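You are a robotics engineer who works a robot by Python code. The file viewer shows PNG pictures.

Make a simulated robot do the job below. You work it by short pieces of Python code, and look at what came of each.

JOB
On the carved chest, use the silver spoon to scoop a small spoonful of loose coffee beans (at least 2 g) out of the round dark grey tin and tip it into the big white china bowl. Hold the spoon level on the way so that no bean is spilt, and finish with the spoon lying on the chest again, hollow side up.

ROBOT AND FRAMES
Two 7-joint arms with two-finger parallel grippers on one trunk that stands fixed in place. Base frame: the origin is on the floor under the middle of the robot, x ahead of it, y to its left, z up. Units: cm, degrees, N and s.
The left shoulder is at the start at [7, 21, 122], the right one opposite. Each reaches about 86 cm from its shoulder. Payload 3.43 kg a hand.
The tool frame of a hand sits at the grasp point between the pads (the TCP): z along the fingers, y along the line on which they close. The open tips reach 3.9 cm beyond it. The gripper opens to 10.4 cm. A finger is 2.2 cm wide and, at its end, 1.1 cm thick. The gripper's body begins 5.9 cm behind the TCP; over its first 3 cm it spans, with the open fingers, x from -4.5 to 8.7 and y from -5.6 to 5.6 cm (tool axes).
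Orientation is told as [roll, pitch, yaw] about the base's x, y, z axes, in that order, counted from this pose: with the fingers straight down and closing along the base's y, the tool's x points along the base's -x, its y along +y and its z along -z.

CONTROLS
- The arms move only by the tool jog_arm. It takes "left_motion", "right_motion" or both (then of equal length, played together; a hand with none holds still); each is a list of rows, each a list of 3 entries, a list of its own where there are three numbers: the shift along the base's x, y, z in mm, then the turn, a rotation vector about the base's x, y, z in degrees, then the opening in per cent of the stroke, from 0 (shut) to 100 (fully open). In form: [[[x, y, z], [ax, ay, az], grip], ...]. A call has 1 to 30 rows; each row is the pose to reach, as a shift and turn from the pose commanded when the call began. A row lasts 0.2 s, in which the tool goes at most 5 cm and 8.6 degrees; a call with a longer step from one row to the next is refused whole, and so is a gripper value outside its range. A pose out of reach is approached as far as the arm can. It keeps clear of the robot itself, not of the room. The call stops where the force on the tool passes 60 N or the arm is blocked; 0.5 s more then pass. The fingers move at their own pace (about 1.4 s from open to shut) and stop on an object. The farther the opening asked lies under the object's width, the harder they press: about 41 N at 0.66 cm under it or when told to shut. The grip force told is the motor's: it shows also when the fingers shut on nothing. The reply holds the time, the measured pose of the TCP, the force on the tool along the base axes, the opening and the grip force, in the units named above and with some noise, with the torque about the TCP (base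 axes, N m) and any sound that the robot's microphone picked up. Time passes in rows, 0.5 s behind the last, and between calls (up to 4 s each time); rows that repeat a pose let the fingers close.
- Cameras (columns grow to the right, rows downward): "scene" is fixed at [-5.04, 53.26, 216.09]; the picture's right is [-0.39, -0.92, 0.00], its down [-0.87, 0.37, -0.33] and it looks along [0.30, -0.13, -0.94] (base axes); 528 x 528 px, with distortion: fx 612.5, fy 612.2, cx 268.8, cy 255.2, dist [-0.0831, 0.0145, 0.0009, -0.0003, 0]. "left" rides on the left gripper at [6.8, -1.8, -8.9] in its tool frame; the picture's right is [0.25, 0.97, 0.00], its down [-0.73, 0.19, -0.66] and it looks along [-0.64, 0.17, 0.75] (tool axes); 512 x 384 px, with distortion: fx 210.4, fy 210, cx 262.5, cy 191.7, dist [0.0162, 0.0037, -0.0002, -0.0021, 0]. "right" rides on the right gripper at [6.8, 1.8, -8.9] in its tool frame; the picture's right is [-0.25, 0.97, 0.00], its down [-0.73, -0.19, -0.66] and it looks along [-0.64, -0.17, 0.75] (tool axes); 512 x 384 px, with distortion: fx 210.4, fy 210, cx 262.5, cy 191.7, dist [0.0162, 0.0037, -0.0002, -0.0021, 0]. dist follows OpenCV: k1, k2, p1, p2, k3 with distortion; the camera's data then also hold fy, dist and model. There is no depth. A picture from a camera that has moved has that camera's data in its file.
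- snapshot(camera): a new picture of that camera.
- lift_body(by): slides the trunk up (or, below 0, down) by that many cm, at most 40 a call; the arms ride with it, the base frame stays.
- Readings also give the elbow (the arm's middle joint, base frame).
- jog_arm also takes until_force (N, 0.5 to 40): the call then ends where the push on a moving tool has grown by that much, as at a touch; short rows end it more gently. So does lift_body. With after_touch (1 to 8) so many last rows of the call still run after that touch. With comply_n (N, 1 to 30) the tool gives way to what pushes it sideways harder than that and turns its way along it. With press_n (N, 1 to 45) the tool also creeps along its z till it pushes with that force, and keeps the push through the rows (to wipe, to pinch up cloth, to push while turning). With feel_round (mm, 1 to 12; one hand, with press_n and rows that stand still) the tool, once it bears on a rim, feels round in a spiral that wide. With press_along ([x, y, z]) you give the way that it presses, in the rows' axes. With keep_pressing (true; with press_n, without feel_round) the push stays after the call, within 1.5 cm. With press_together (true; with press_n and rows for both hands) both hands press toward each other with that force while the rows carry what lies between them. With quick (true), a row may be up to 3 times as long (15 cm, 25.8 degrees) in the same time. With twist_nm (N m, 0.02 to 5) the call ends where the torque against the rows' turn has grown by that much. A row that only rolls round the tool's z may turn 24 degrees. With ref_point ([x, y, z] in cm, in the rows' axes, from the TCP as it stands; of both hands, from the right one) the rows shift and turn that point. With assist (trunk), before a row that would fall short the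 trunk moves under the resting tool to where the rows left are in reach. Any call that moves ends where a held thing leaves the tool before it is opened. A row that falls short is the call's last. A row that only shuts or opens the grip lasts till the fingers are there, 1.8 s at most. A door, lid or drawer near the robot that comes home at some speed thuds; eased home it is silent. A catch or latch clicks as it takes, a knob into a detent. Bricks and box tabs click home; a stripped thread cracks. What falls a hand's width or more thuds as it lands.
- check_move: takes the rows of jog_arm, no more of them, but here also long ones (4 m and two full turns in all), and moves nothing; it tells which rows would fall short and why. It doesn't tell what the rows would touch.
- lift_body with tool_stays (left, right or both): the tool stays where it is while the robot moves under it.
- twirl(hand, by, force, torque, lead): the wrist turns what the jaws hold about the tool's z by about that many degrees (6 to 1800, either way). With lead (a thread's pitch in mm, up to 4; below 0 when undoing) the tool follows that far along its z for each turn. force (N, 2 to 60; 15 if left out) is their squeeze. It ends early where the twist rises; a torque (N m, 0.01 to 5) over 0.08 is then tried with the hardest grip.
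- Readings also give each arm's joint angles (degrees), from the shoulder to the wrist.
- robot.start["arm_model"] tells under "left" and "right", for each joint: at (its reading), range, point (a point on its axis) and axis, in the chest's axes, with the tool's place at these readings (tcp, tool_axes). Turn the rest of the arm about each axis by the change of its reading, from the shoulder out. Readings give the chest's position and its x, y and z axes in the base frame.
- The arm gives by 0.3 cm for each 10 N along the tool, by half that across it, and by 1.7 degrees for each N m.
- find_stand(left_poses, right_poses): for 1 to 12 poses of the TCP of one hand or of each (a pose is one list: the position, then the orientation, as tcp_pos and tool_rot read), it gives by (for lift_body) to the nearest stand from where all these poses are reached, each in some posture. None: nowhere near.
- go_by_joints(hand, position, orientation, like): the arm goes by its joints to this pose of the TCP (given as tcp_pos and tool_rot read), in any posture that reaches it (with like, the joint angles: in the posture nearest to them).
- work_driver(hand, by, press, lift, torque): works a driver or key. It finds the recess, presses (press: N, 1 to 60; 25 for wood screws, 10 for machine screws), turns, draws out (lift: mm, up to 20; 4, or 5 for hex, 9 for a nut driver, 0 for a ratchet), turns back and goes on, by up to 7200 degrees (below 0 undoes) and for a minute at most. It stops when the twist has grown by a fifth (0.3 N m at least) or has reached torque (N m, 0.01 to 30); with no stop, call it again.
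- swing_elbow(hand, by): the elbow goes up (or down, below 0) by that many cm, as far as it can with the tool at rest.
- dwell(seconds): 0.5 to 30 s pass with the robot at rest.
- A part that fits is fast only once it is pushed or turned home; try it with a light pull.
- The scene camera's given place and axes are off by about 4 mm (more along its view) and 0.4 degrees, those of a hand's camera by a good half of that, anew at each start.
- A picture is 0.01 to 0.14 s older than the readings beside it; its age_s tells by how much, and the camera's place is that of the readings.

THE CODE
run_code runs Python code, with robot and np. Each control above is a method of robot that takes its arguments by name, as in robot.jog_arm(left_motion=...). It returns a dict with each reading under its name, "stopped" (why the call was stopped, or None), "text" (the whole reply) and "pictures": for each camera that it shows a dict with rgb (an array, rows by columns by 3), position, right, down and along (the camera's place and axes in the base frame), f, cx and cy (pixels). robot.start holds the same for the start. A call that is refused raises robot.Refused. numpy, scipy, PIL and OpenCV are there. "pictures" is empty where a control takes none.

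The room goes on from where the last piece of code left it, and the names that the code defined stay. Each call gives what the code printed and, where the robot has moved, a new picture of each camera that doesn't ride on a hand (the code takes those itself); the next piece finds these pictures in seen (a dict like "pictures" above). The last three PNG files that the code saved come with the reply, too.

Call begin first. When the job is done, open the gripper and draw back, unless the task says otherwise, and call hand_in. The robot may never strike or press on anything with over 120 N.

Request:
begin()

```text
The code runs in /workdir/runs/start0.
clock: 0.0
left_tcp_pos: [34.69, 51.92, 111.41]
left_tool_rot: [-0.1, 0.0, 0.0]
left_force: [-0.2, 0.4, 0.7]
left_wrist_torque: [-0.02, 0.01, -0.02]
left_opening: 10.38
left_grip_force: 0.0
left_joint angles: [-2.4, 120.4, 1.9, 106.6, -79.6, 28.6, 110.4]
left_elbow: [11.03, 51.39, 139.92]
right_tcp_pos: [54.81, 5.2, 117.19]
right_tool_rot: [0.0, 0.1, 0.1]
right_force: [0.9, 0.2, 0.1]
right_wrist_torque: [-0.02, 0.04, -0.01]
right_opening: 10.41
right_grip_force: 0.0
right_joint angles: [139.5, -15.1, -145.3, 71.7, -28.2, 64.1, -170.1]
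right_elbow: [30.84, -10.44, 146.08]
trunk travel left (down, up): [-71.4, 22.6]
chest position: [0.28, 0.38, 122.36]
chest axes: [[1.0, 0.0, -0.0032], [0.0, 1.0, -0.0026], [0.0032, 0.0026, 1.0]]
at 0 s; pictures: scene
```

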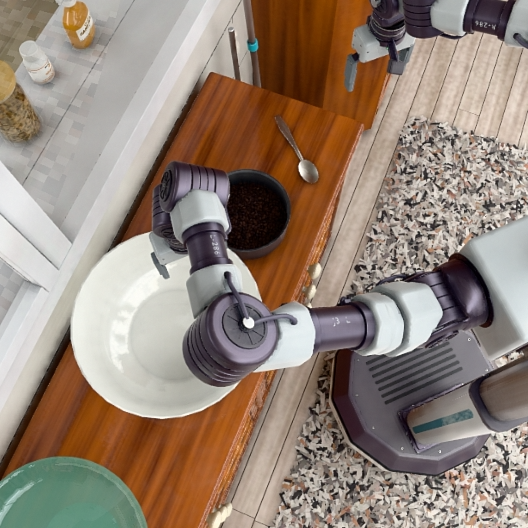

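```python
from PIL import Image
import cv2, time
print(robot.start.keys())
print(robot.start['arm_model'])
for c in ['scene','left','right']:
    r=robot.snapshot(camera=c)
    p=r['pictures'][c]
    print(c,{k:v for k,v in p.items() if k!='rgb'})
    im=Image.fromarray(p['rgb']); im=im.resize((im.width*2,im.height*2),Image.LANCZOS); im.save(f'{c}.png')
print(r['text'])
```

```text
dict_keys(['stopped', 'text', 'clock', 'left_tcp_pos', 'left_tool_rot', 'left_force', 'left_wrist_torque', 'left_opening', 'left_grip_force', 'left_joint angles', 'left_elbow', 'right_tcp_pos', 'right_tool_rot', 'right_force', 'right_wrist_torque', 'right_opening', 'right_grip_force', 'right_joint angles', 'right_elbow', 'trunk travel left (down, up)', 'chest position', 'chest axes', 'pictures', 'arm_model'])
{'left': {'at': [-2.39, 120.38, 1.91, 106.56, -79.62, 28.58, 110.41], 'range': [[-66.0, 170.0], [-23.0, 147.0], [-147.0, 147.0], [2.0, 144.0], [-84.0, 84.0], [-115.0, 115.0], [-172.0, 172.0]], 'point': [[6.61, 13.57, -0.32], [6.61, 20.63, -0.3], [6.82, 29.81, 5.11], [10.33, 51.17, 17.7], [32.51, 47.82, 15.72], [33.81, 51.25, 9.1], [33.84, 51.27, 3.6]], 'axis': [[0.0, -1.0, -0.0026], [0.9993, 0.0001, -0.0384], [-0.0194, -0.8614, -0.5076], [0.0002, 0.5077, -0.8616], [-0.3037, -0.8208, -0.4837], [-0.9371, 0.3489, -0.0038], [-0.0057, -0.0043, 1.0]], 'slides': [False, False, False, False, False, False, False], 'tcp': [33.92, 51.33, -10.85], 'tool_axes': [[-1.0, 0.0001, -0.0057], [0.0001, 1.0, 0.0043], [0.0057, 0.0043, -1.0]]}, 'right': {'at': [139.51, -15.08, -145.31, 71.68, -28.22, 64.05, -170.07], 'range': [[-66.0, 170.0], [-23.0, 147.0], [-147.0, 147.0], [2.0, 144.0], [-84.0, 84.0], [-115.0, 115.0], [-172.0, 172.0]], 'point': [[6.61, -14.2, -0.39], [6.61, -21.27, -0.41], [13.26, -18.52, 7.44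], [30.4, -10.43, 23.81], [47.33, 3.27, 18.09], [54.05, 4.47, 14.81], [54.08, 4.49, 9.31]], 'axis': [[0.0, -1.0, -0.0026], [0.7626, 0.0017, -0.6469], [0.6246, 0.2582, 0.737], [-0.5724, 0.7934, 0.2071], [0.426, 0.0719, 0.9018], [-0.1729, 0.9849, 0.0032], [0.0054, 0.0042, -1.0]], 'slides': [False, False, False, False, False, False, False], 'tcp': [54.16, 4.55, -5.13], 'tool_axes': [[-1.0, -0.0005, -0.0054], [-0.0005, 1.0, 0.0042], [0.0054, 0.0042, -1.0]]}}
scene {'position': array([ -5.04,  53.26, 216.09]), 'right': array([-0.3917, -0.9201,  0.    ]), 'down': array([-0.8687,  0.3698, -0.3295]), 'along': array([ 0.3031, -0.129 , -0.9442]), 'f': 612.5, 'cx': 268.8, 'cy': 255.2, 'fy': 612.2, 'dist': array([-0.0831,  0.0145,  0.0009, -0.0003,  0.    ]), 'model': 'radial', 'age_s': 0.044}
left {'position': array([ 27.95,  50.11, 120.42]), 'right': array([-0.253 ,  0.9674, -0.0021]), 'down': array([0.7288, 0.192 , 0.6572]), 'along': array([ 0.6362,  0.1648, -0.7537]), 'f': 210.4, 'cx': 262.5, 'cy': 191.7, 'fy': 210.0, 'dist': array([ 0.0162,  0.0037, -0.0002, -0.0021,  0.    ]), 'model': 'radial', 'age_s': 0.033}
right {'position': array([ 48.17,   6.98, 126.15]), 'right': array([ 0.2519,  0.9677, -0.001 ]), 'down': array([ 0.7294, -0.1892,  0.6574]), 'along': array([ 0.636 , -0.1663, -0.7535]), 'f': 210.4, 'cx': 262.5, 'cy': 191.7, 'fy': 210.0, 'dist': array([ 0.0162,  0.0037, -0.0002, -0.0021,  0.    ]), 'model': 'radial', 'age_s': 0.033}
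taken
at 0 s; pictures: scene.png, left.png, right.png
```

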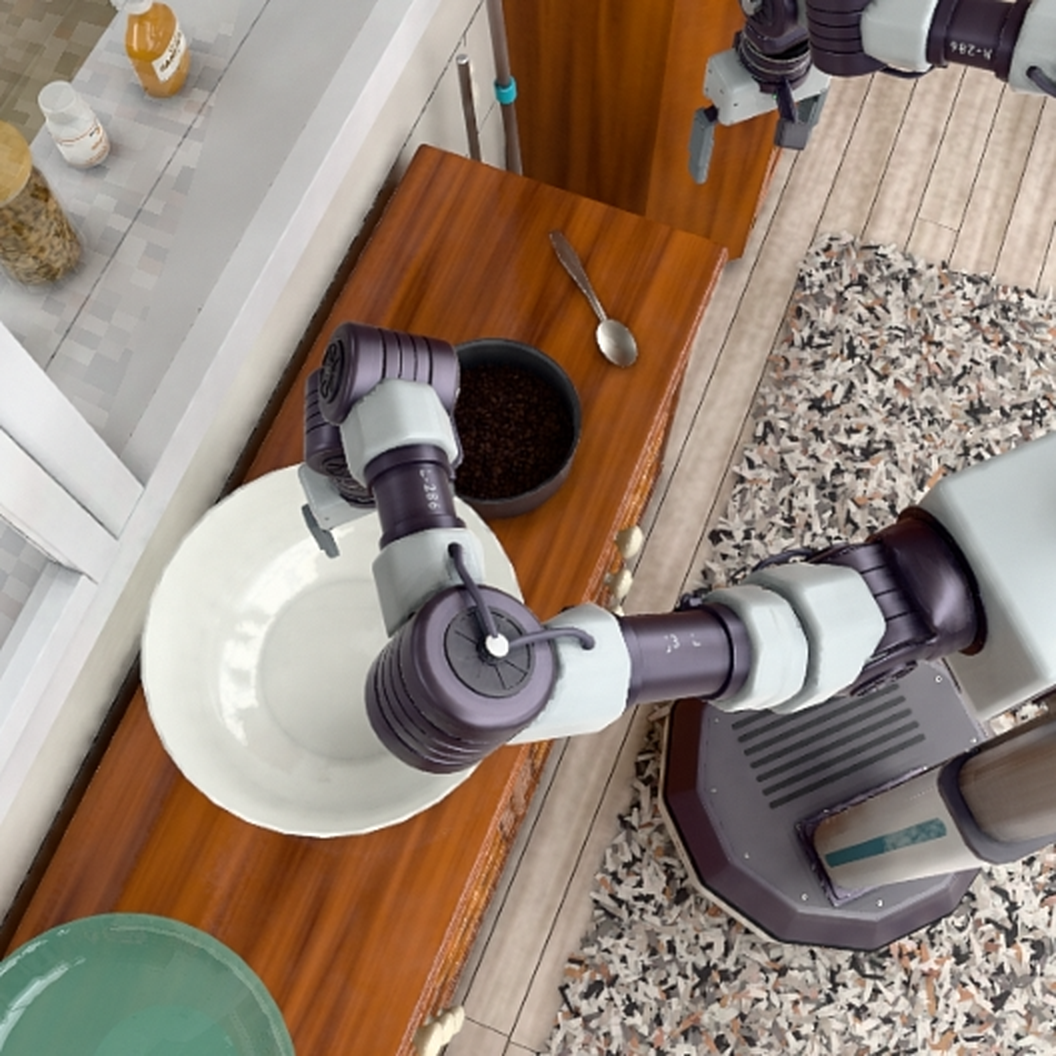

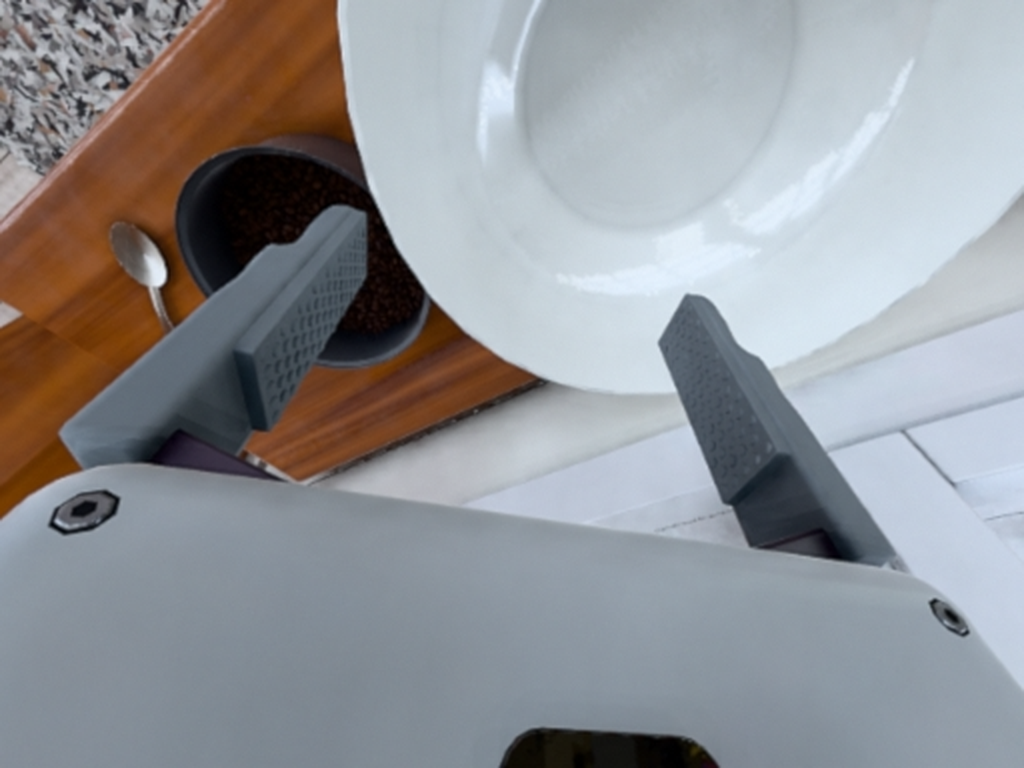

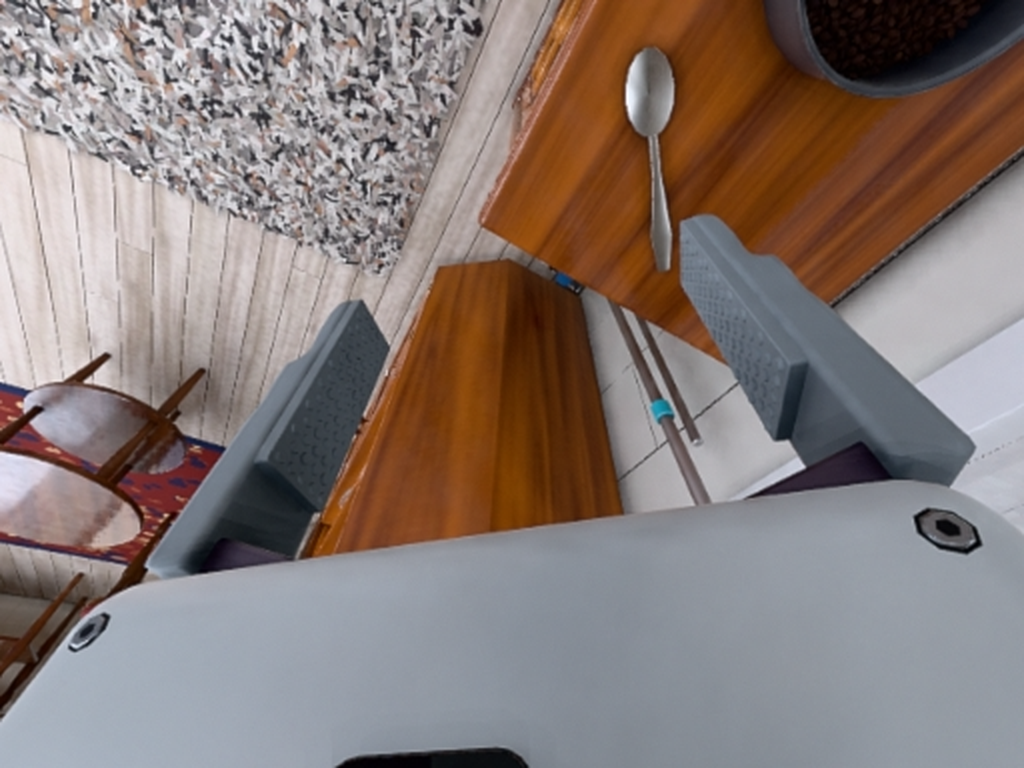

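```python
from scipy.spatial.transform import Rotation as Rot
def K(p): return np.array([[p['f'],0,p['cx']],[0,p['fy'],p['cy']],[0,0,1]])
def ray(p,uv):
    n=cv2.undistortPoints(np.array([[uv]],float),K(p),p['dist'])[0,0]
    d=n[0]*p['right']+n[1]*p['down']+p['along']
    return np.array(p['position'],float), d/np.linalg.norm(d)
def onz(p,uv,z):
    o,d=ray(p,uv); return o+d*(z-o[2])/d[2]
def proj(p,X):
    X=np.atleast_2d(np.array(X,float))-p['position']
    c=np.stack([X@p['right'],X@p['down'],X@p['along']],1)
    uv,_=cv2.projectPoints(c,np.zeros(3),np.zeros(3),K(p),p['dist'])
    return uv[:,0]
def tri(*obs):
    A=np.zeros((3,3));b=np.zeros(3);rs=[]
    for p,uv in obs:
        o,d=ray(p,uv);M=np.eye(3)-np.outer(d,d);A+=M;b+=M@o;rs.append((o,M))
    X=np.linalg.solve(A,b)
    return X,[round(float(np.linalg.norm(M@(X-o))),2) for o,M in rs]
def snap(c): return robot.snapshot(camera=c)['pictures'][c]
def save(p,name,s=2,box=None,gamma=1):
    a=p['rgb']
    if gamma!=1: a=(255*(a/255.)**gamma).astype(np.uint8)
    im=Image.fromarray(a)
    if box: im=im.crop(box)
    im.resize((int(im.width*s),int(im.height*s)),Image.LANCZOS).save(name)
S0,L0,R0=snap('scene'),snap('left'),snap('right')
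h=lambda u,v:(u/2-.25,v/2-.25)
np.set_printoptions(precision=2,suppress=True)
print('tip',tri((S0,h(628,366)),(R0,h(650,47)),(L0,h(116,223))))
print('handle end',tri((S0,h(555,233)),(R0,h(663,269))))
print('corner',tri((S0,h(727,250)),(R0,h(481,223))))
print('corner2',tri((S0,h(422,145)),(L0,h(298,481))))
save(S0,'a.png',5,(200,90,380,280)); save(R0,'b.png',5,(270,0,470,160))
```

```text
tip (array([52.53, 16.73, 79.52]), [0.62, 0.48, 0.3])
handle end (array([74.32, 17.29, 78.05]), [0.53, 0.53])
corner (array([64.75, -3.32, 74.67]), [0.47, 0.47])
corner2 (array([93.  , 28.56, 78.69]), [0.12, 0.12])
at 0 s; pictures: a.png, b.png
```

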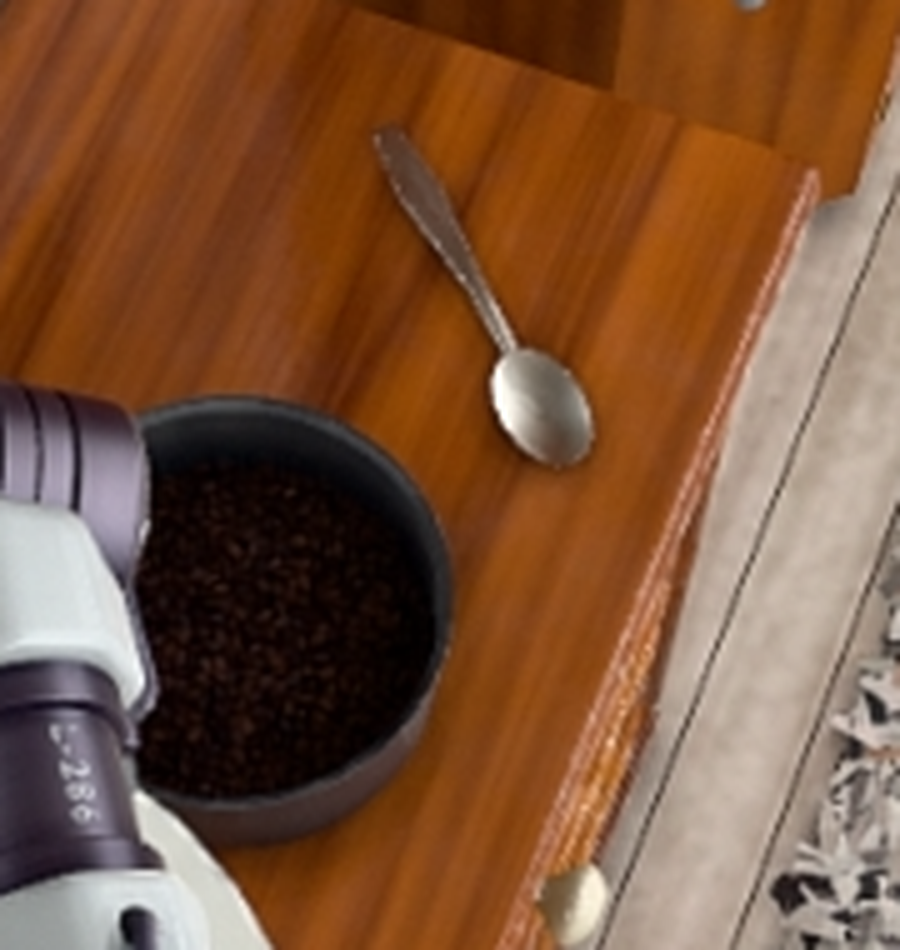

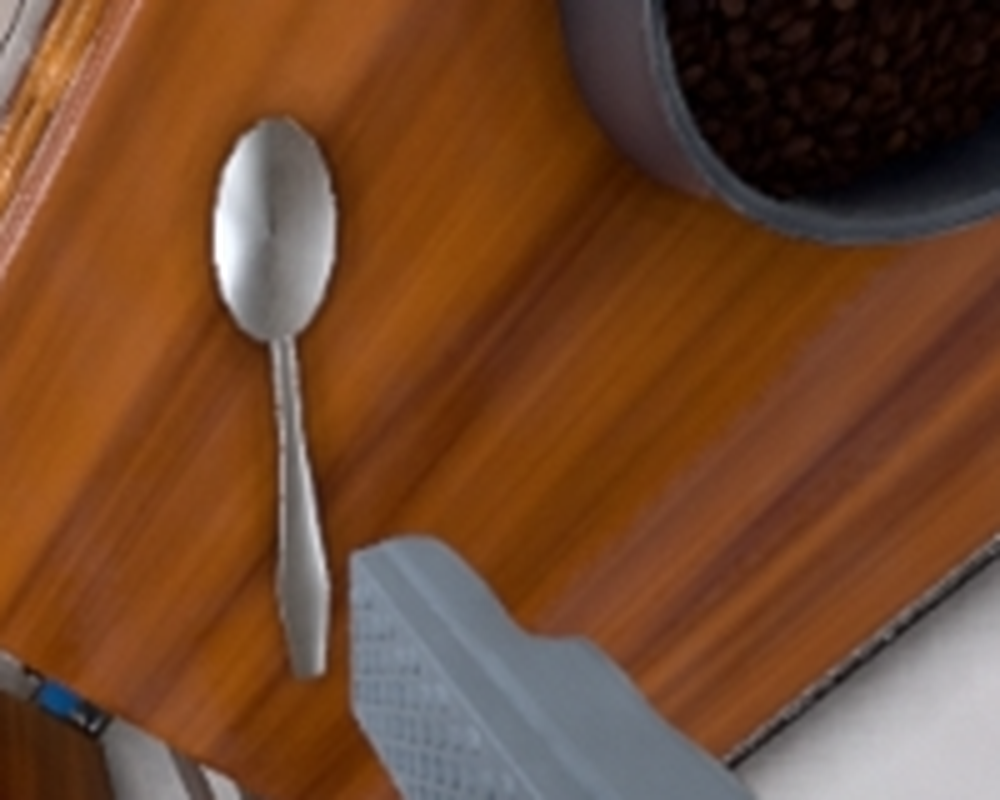

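```python
for uv in [(440,266),(510,259),(582,292)]: print('cab floor',onz(R0,h(*uv),0))
for uv in [(742,258),(655,215)]: print('scene',onz(S0,h(*uv),0))
for uv in [(727,250),(422,145),(0,960),(415,1056)]: print('chest',onz(S0,h(*uv),77.5))
for uv in [(481,223),(722,360),(590,0),(835,303),(1024,150)]: print('chest R',onz(R0,h(*uv),77.5))
def fitcircle(obs,x0):
    from scipy.optimize import least_squares
    def f(x):
        e=[]
        for p,uvs in obs:
            for uv in uvs:
                X=onz(p,uv,x[2]); e.append(np.hypot(X[0]-x[0],X[1]-x[1])-x[3])
        return e
    r=least_squares(f,x0); return r.x,np.array(r.fun)
tinS=[(200+u/5-.4,90+v/5-.4) for u,v in [(150,414),(240,397),(330,420),(410,485),(450,590),(435,680),(380,750),(300,793),(220,806)]]
tinL=[h(*a) for a in [(176,215),(195,172),(250,147),(310,156),(186,265),(330,366),(385,360),(425,320)]]
tinR=[(270+u/5-.4,v/5-.4) for u,v in [(642,10),(660,110),(705,180),(780,228),(860,244),(960,230)]]
print(fitcircle([(S0,tinS),(L0,tinL),(R0,tinR)],[55,35,87,10]))
bS=[h(*a) for a in [(300,466),(220,502),(160,580),(142,660),(165,745),(235,812),(330,837),(420,812),(472,770),(515,575),(485,520)]]
bL=[h(*a) for a in [(338,20),(350,120),(385,225),(440,305),(540,377),(640,394),(790,362),(900,295),(1015,200)]]
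print(fitcircle([(S0,bS),(L0,bL)],[35,62,90,20]))
```

```text
cab floor [ 99.44 -34.63   0.  ]
cab floor [102.73 -12.37   0.  ]
cab floor [119.91   7.69   0.  ]
scene [ 98.13 -35.58   0.  ]
scene [114.19 -23.59   0.  ]
chest [62.97 -2.45 77.5 ]
chest [93.79 28.23 77.5 ]
chest [ 14.79 108.4   77.5 ]
chest [-11.37  70.02  77.5 ]
chest R [64.2 -2.5 77.5]
chest R [91.95 25.18 77.5 ]
chest R [48.83 12.46 77.5 ]
chest R [85.82 38.91 77.5 ]
chest R [71.52 53.05 77.5 ]
(array([50.04, 36.  , 85.  , 10.52]), array([-0.61, -0.39, -0.36, -0.24,  0.01,  0.24,  0.21,  0.12,  0.12,
        0.14, -0.1 , -0.23, -0.39,  0.35,  0.2 ,  0.11, -0.1 , -0.03,
        0.08,  0.06,  0.1 ,  0.27,  0.44]))
(array([29.9 , 61.13, 93.4 , 19.83]), array([-0.37, -0.11, -0.16,  0.07,  0.11, -0.01,  0.21,  0.07, -0.13,
       -0.14,  0.07, -0.15, -0.03,  0.1 ,  0.11,  0.4 ,  0.21,  0.12,
       -0.36, -0.01]))
at 0 s; pictures: none, as the robot has not moved
```

```python
RB=np.diag([-1.,1,-1])
def Rm(rpy): return Rot.from_euler('xyz',rpy,degrees=True).as_matrix()@RB
def rpy(R): return Rot.from_matrix(R@RB.T).as_euler('xyz',degrees=True)
last=dict(robot.start)
def upd(r):
    for k,v in r.items(): last[k]=v
    return r
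def pose(hd): return np.array(last[hd+'_tcp_pos'],float),Rm(last[hd+'_tool_rot'])
def rep(r,hd):
    print('stop:',r['stopped'],'| pos',r[hd+'_tcp_pos'],'rot',r[hd+'_tool_rot'],'F',r[hd+'_force'],'T',r[hd+'_wrist_torque'],'open',r[hd+'_opening'],r[hd+'_grip_force'],'\n   q',r[hd+'_joint angles'],'elbow',r[hd+'_elbow'],'chest',r['chest position'])
    known=('clock','left_','right_','trunk','chest')
    ex=[l for l in r['text'].split('\n') if not l.startswith(known)]
    if ex: print('   ',ex)
for x in [64,66,68,70]:
  for pit in [10,0,-15,-30]:
    for yaw in [0,180]:
        R=Rot.from_euler('y',pit,degrees=True).as_matrix()@Rm([0,0,yaw])
        r=robot.find_stand(left_poses=[[x,17,81.5]+list(rpy(R))])
        print(x,pit,yaw,r['text'][:150].replace('\n',' '))
```

```text
64 10 0 by: None
64 10 180 by: None
64 0 0 by: -20.0
64 0 180 by: -20.0
64 -15 0 by: -20.0
64 -15 180 by: -20.0
64 -30 0 by: 0.0
64 -30 180 by: 0.0
66 10 0 by: None
66 10 180 by: None
66 0 0 by: -20.0
66 0 180 by: -20.0
66 -15 0 by: -20.0
66 -15 180 by: -20.0
66 -30 0 by: -10.0
66 -30 180 by: -10.0
68 10 0 by: None
68 10 180 by: None
68 0 0 by: -10.0
68 0 180 by: -10.0
68 -15 0 by: -20.0
68 -15 180 by: -20.0
68 -30 0 by: -10.0
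68 -30 180 by: -10.0
70 10 0 by: None
70 10 180 by: None
70 0 0 by: None
70 0 180 by: None
70 -15 0 by: -20.0
70 -15 180 by: -20.0
70 -30 0 by: -20.0
70 -30 180 by: -20.0
at 0 s; pictures: scene
```

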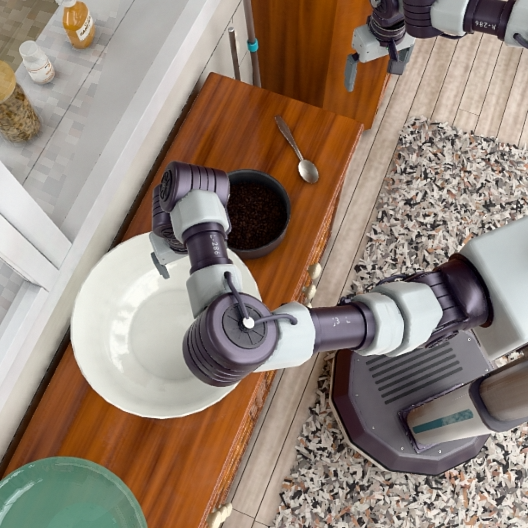

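```python
grip={'left':100,'right':100}
cmd={}
def sync(hd): cmd[hd]=pose(hd)
sync('left');sync('right')
def mkrows(hd,way,step=2.0,astep=5.0,g=None):
    p0,R0_=cmd[hd]; rows=[]; poses=[]; pa,Ra=p0,R0_
    g=grip[hd] if g is None else g
    for pb,Rb in way:
        pb=np.array(pb,float); rv=Rot.from_matrix(Rb@Ra.T).as_rotvec()
        n=max(1,int(np.ceil(max(np.linalg.norm(pb-pa)/step,np.degrees(np.linalg.norm(rv))/astep)-1e-6)))
        for i in range(1,n+1):
            poses.append((pa+(pb-pa)*i/n,Rot.from_rotvec(rv*i/n).as_matrix()@Ra))
        pa,Ra=pb,Rb
    return poses
def torows(base,poses,g):
    p0,R0_=base
    return [[((p-p0)*10).tolist(),Rot.from_matrix(R@R0_.T).as_rotvec(degrees=True).tolist(),g] for p,R in poses]
def play(hd,poses,g=None,quiet=False,**kw):
    if g is not None: grip[hd]=g
    for i in range(0,len(poses),30):
        ch=poses[i:i+30]
        r=upd(robot.jog_arm(**{hd+'_motion':torows(cmd[hd],ch,grip[hd])},**kw))
        err=np.linalg.norm(np.array(r[hd+'_tcp_pos'])-ch[-1][0])
        if r['stopped'] or err>0.8:
            sync(hd); print('!! stopped/short',round(err,2)); rep(r,hd); return r
        cmd[hd]=ch[-1]
    if not quiet: rep(r,hd)
    return r
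def move(hd,p=None,R=None,step=2.5,astep=6,g=None,**kw):
    p=cmd[hd][0] if p is None else p; R=cmd[hd][1] if R is None else R
    return play(hd,mkrows(hd,[(p,R)],step,astep),g,**kw)
def check(hd,way):
    r=robot.check_move(**{hd+'_motion':torows(cmd[hd],[(np.array(p,float),R) for p,R in way],grip[hd])}); print(r['text']); return r
check('right',[([52,4,103],Rm([0,0,0]))])
check('right',[([50,-3,100],Rm([0,0,45]))])
```

```text
every row is in reach
right hand would fall short: row 1 (row 1: joint 3, 7 at its end (1 is at the shoulder); short by 16.9 cm and 38.0 degrees; another posture of the arm reaches the last pose; with assist the robot looks for a place from which the rows are in reach)
at 0 s; pictures: scene
```

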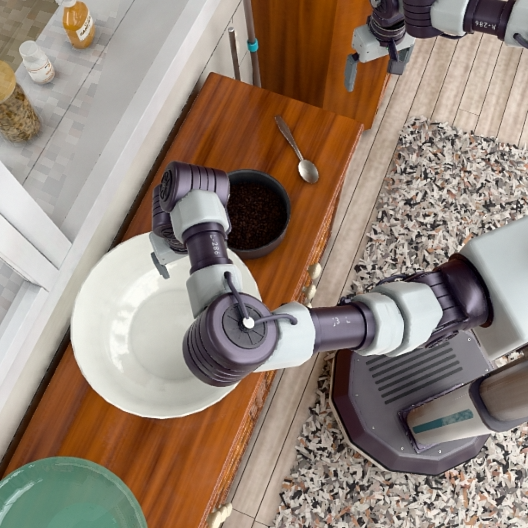

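```python
move('right',[52,4,101],Rm([0,0,0]))
R1=snap('right'); save(R1,'a.png',2.5)
```

```text
stop: None | pos [51.95, 3.83, 100.97] rot [0.0, 0.1, 0.1] F [-0.5, 0.2, -0.2] T [0.01, -0.02, -0.01] open 10.41 0.0 
   q [126.1, -12.0, -141.9, 87.8, -30.2, 37.0, -166.6] elbow [36.01, -11.59, 140.19] chest [0.37, 0.29, 122.36]
    ["right joints allow a turn about the tool's z of: [360.0, -10.0]"]
at 3 s; pictures: scene, a.png
```

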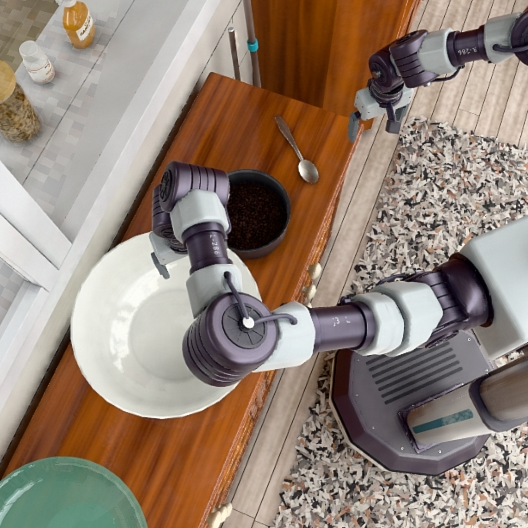

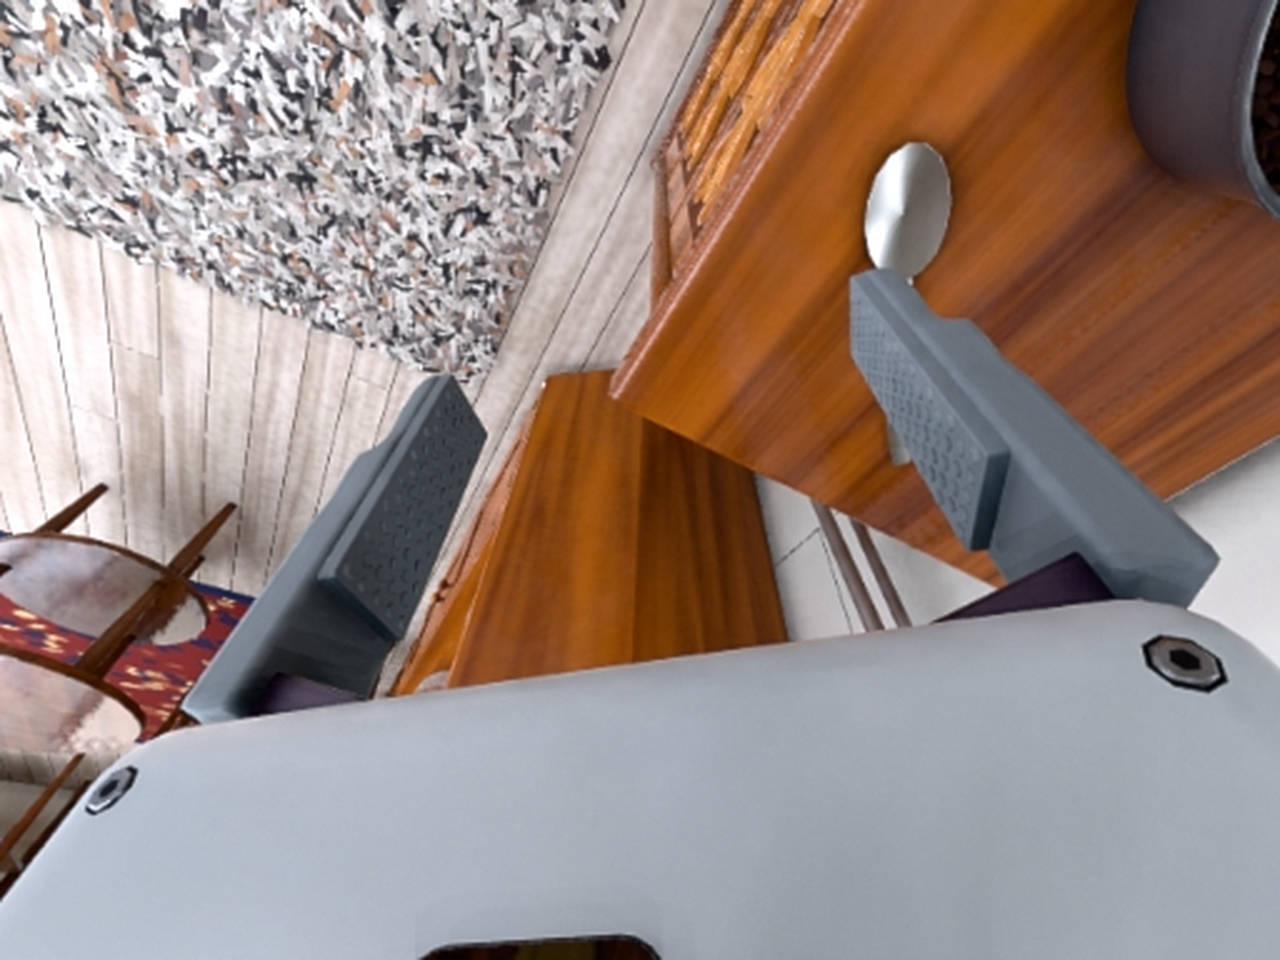

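```python
CAM={'left':np.array([6.8,-1.8,-8.9]),'right':np.array([6.8,1.8,-8.9])}
def toolR(z,up=(0,0,1)):
    z=np.array(z,float);z/=np.linalg.norm(z);x=np.array(up,float);x=x-z*(x@z);x/=np.linalg.norm(x)
    return np.stack([x,np.cross(z,x),z],1)
def viewpose(hd,c,az,el):
    z=[np.cos(np.radians(az))*np.cos(np.radians(el)),np.sin(np.radians(az))*np.cos(np.radians(el)),np.sin(np.radians(el))]
    R=toolR(z); return np.array(c,float)-R@CAM[hd],R
for c,az,el in [([52,-12,95],65,0),([50,-12,92],65,0),([45,-8,92],55,0),([55,-15,92],70,5)]:
    p,R=viewpose('right',c,az,el); print(p,rpy(R))
    print(robot.find_stand(right_poses=[list(p)+list(rpy(R))])['text'])
    check('right',[(p,R)])
```

```text
solution.py:74: UserWarning: Gimbal lock detected. Setting third angle to zero since it is not possible to uniquely determine all angles.
[54.13 -3.17 88.2 ] [115.  90.   0.]
by: 0.0
every row is in reach
[52.13 -3.17 85.2 ] [115.  90.   0.]
by: 0.0
every row is in reach
[48.63  0.32 85.2 ] [125.  90.   0.]
by: 0.0
every row is in reach
[56.54 -5.5  86.  ] [180.  85.  70.]
by: -10.0
every row is in reach
at 3 s; pictures: scene
```

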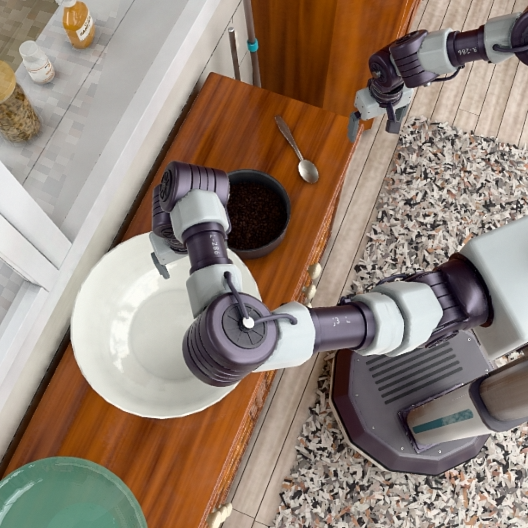

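```python
import warnings; warnings.filterwarnings('ignore')
p,R=viewpose('right',[52,-12,95],65,0)
check('right',[(p+[0,0,12],R),(p,R)])
r=move('right',p+[0,0,12],R,astep=7)
if not r['stopped']:
    R2=snap('right'); save(R2,'a.png',2.5)
```

```text
every row is in reach
stop: None | pos [54.11, -3.4, 100.12] rot [-41.7, 89.6, -156.7] F [0.2, 0.6, 0.4] T [-0.02, 0.0, 0.03] open 10.41 0.0 
   q [66.3, 47.1, -103.7, 106.1, 22.3, 8.7, -113.9] elbow [30.79, -44.85, 110.93] chest [0.44, 0.09, 122.45]
    ["right joints allow a turn about the tool's z of: [300.0, -60.0]"]
at 8 s; pictures: scene, a.png
```

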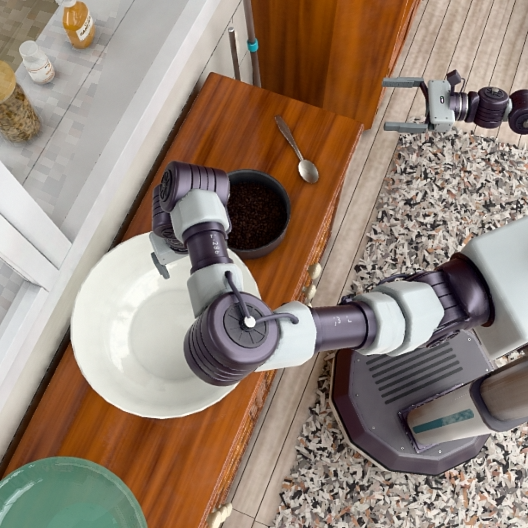

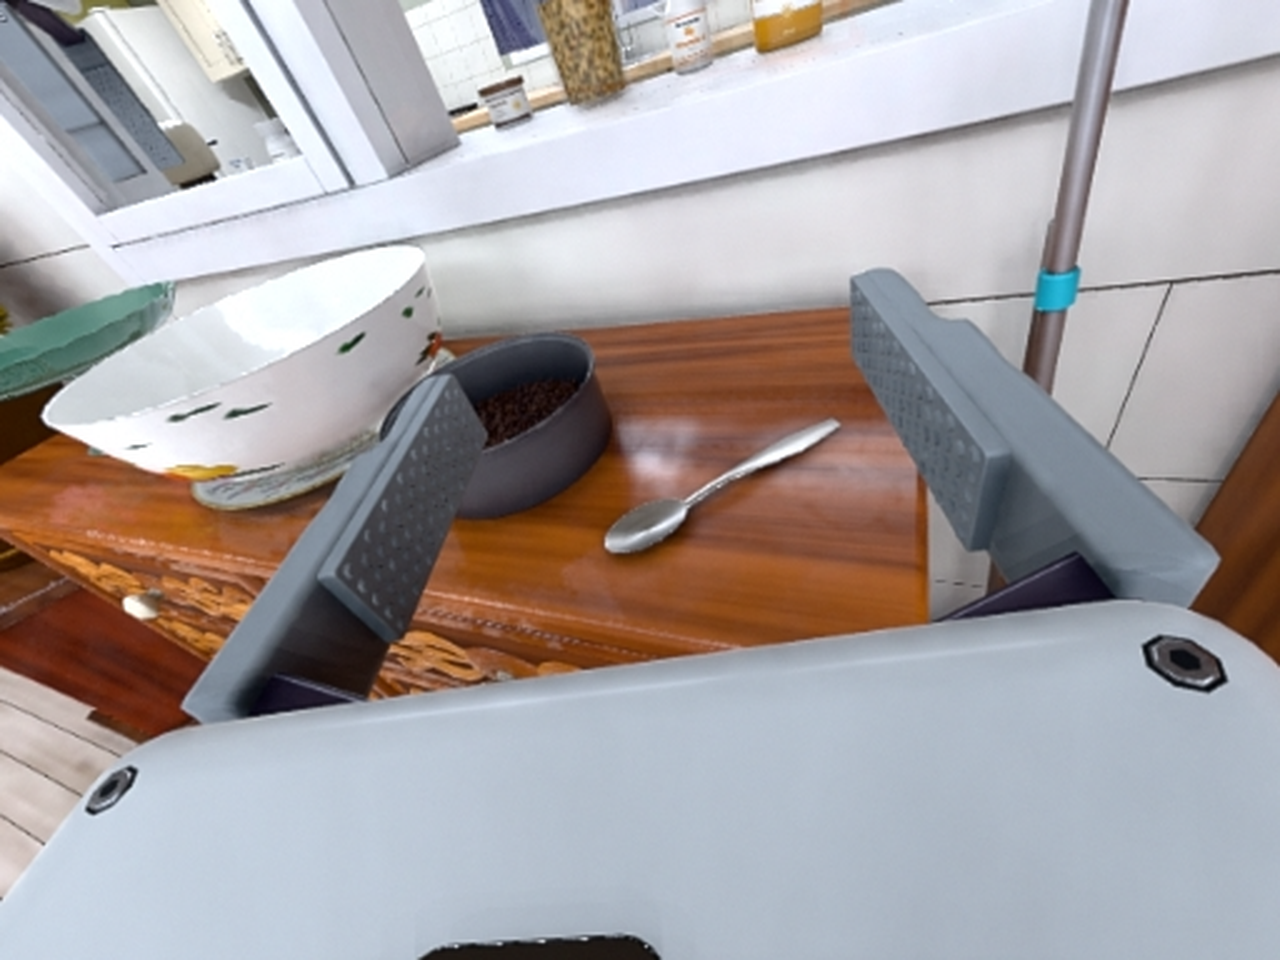

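```python
p,R=viewpose('right',[52,-12,91],65,0)
check('right',[(p,R)])
r=move('right',p,R)
R3=snap('right'); save(R3,'a.png',2.5); save(R3,'b.png',7,(220,90,370,190)); save(R2,'c.png',7,(220,140,370,240))
```

```text
every row is in reach
stop: None | pos [54.14, -3.17, 84.14] rot [-44.0, 89.5, -159.0] F [0.3, 0.5, 0.7] T [0.03, -0.01, -0.02] open 10.41 0.0 
   q [49.1, 35.0, -104.1, 78.1, 32.8, 25.0, -117.0] elbow [29.93, -38.93, 101.06] chest [0.39, 0.19, 122.12]
    ["right joints allow a turn about the tool's z of: [360.0, -70.0]"]
at 10 s; pictures: scene, a.png, b.png, c.png
```

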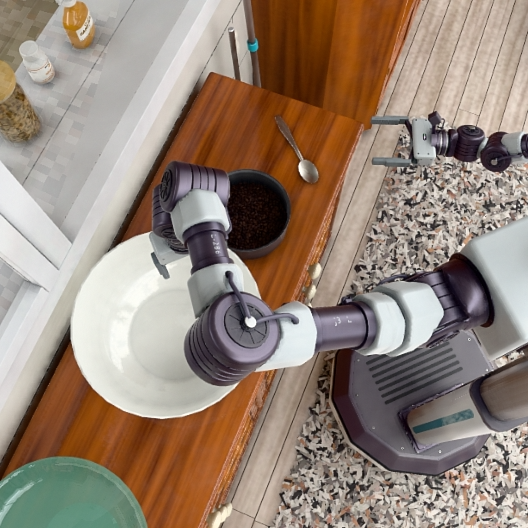

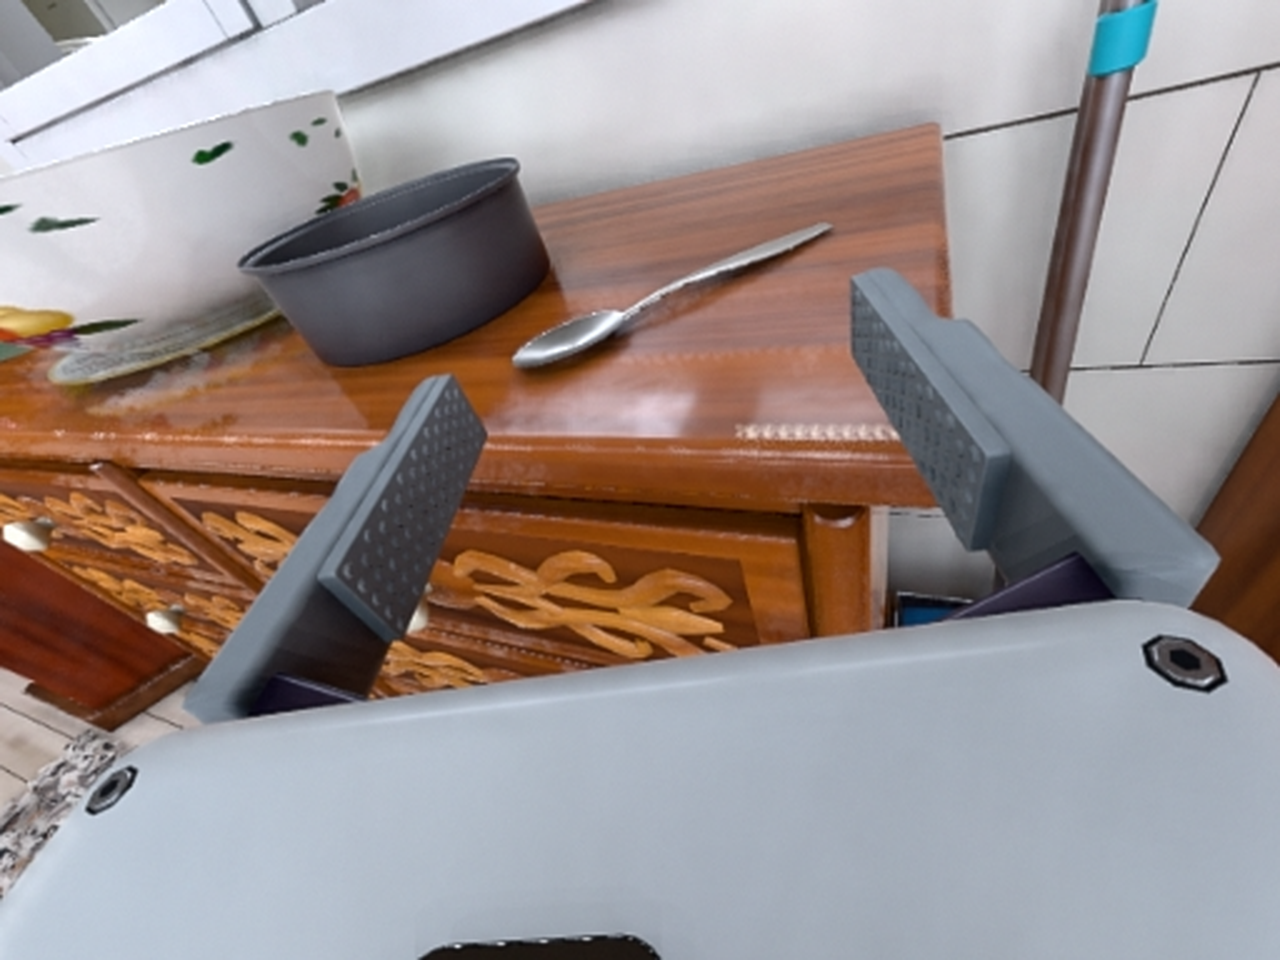

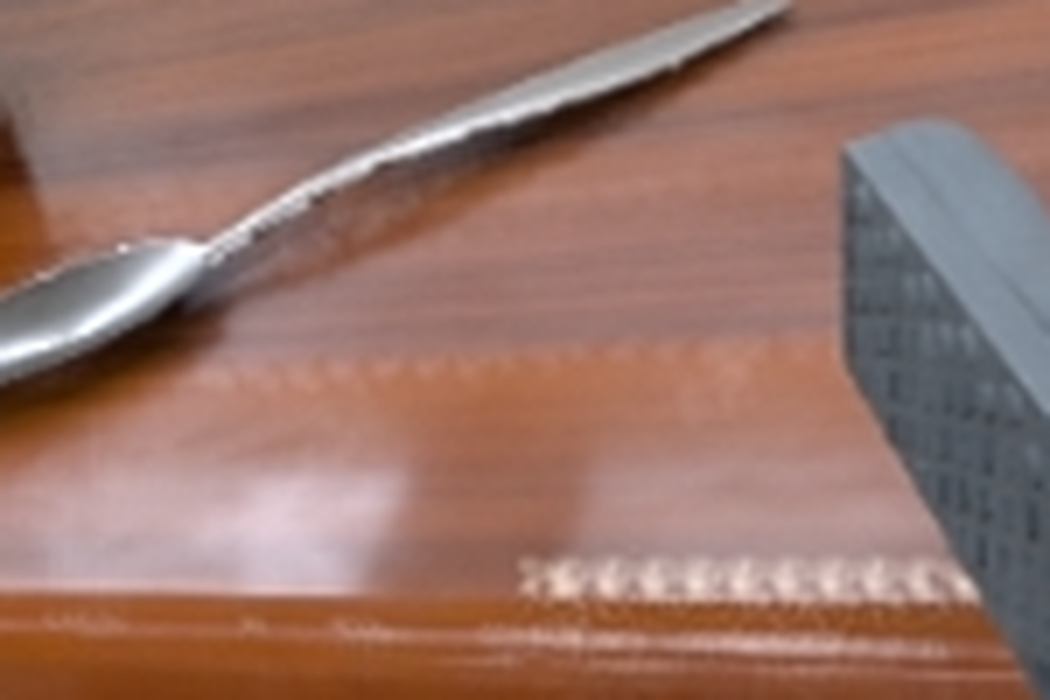

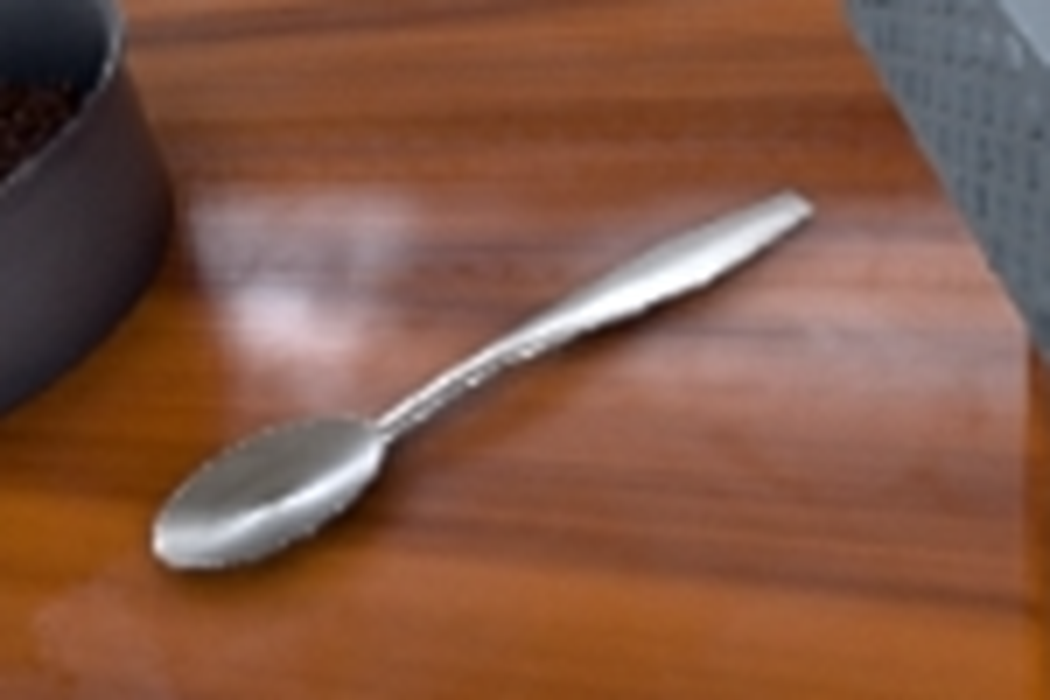

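```python
R=Rm([0,0,0])
check('left',[([46,36,108],R),([54,19,102],R)])
r=move('left',[46,36,108],R)
L1=snap('left'); save(L1,'a.png',2.5,gamma=.7)
r=move('left',[54,19,102],R)
L2=snap('left'); save(L2,'b.png',2.5)
```

```text
left hand would fall short: row 2 (row 2: joint 1, 2 at its end (1 is at the shoulder); short by 3.6 cm and 0.0 degrees; another posture of the arm reaches the last pose; with assist the robot looks for a place from which the rows are in reach)
stop: None | pos [45.97, 36.01, 107.8] rot [-0.1, 0.1, 0.0] F [1.0, -0.3, 0.0] T [-0.03, 0.03, 0.02] open 10.38 0.0 
   q [-34.8, 136.5, 27.7, 109.8, -60.6, 28.5, 142.6] elbow [24.46, 44.44, 142.6] chest [0.36, 0.03, 122.42]
    ["left joints allow a turn about the tool's z of: [320.0, -30.0]"]
!! stopped/short 3.64
stop: None | pos [52.26, 22.01, 103.08] rot [0.0, 0.1, 0.0] F [-0.1, 0.1, 0.1] T [-0.02, 0.01, -0.01] open 10.38 0.0 
   q [-66.2, 146.3, 67.5, 98.5, -78.2, 18.0, 152.8] elbow [35.76, 38.43, 133.47] chest [0.49, 0.02, 122.32]
    ['left hand out of reach, approached as far as the arm can: row 7 (row 7: joint 1, 2 at its end (1 is at the shoulder); short by 1.2 cm and 0.0 degrees)', "left joints allow a turn about the tool's z of: [320.0, -20.0]"]
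at 15 s; pictures: scene, a.png, b.png
```

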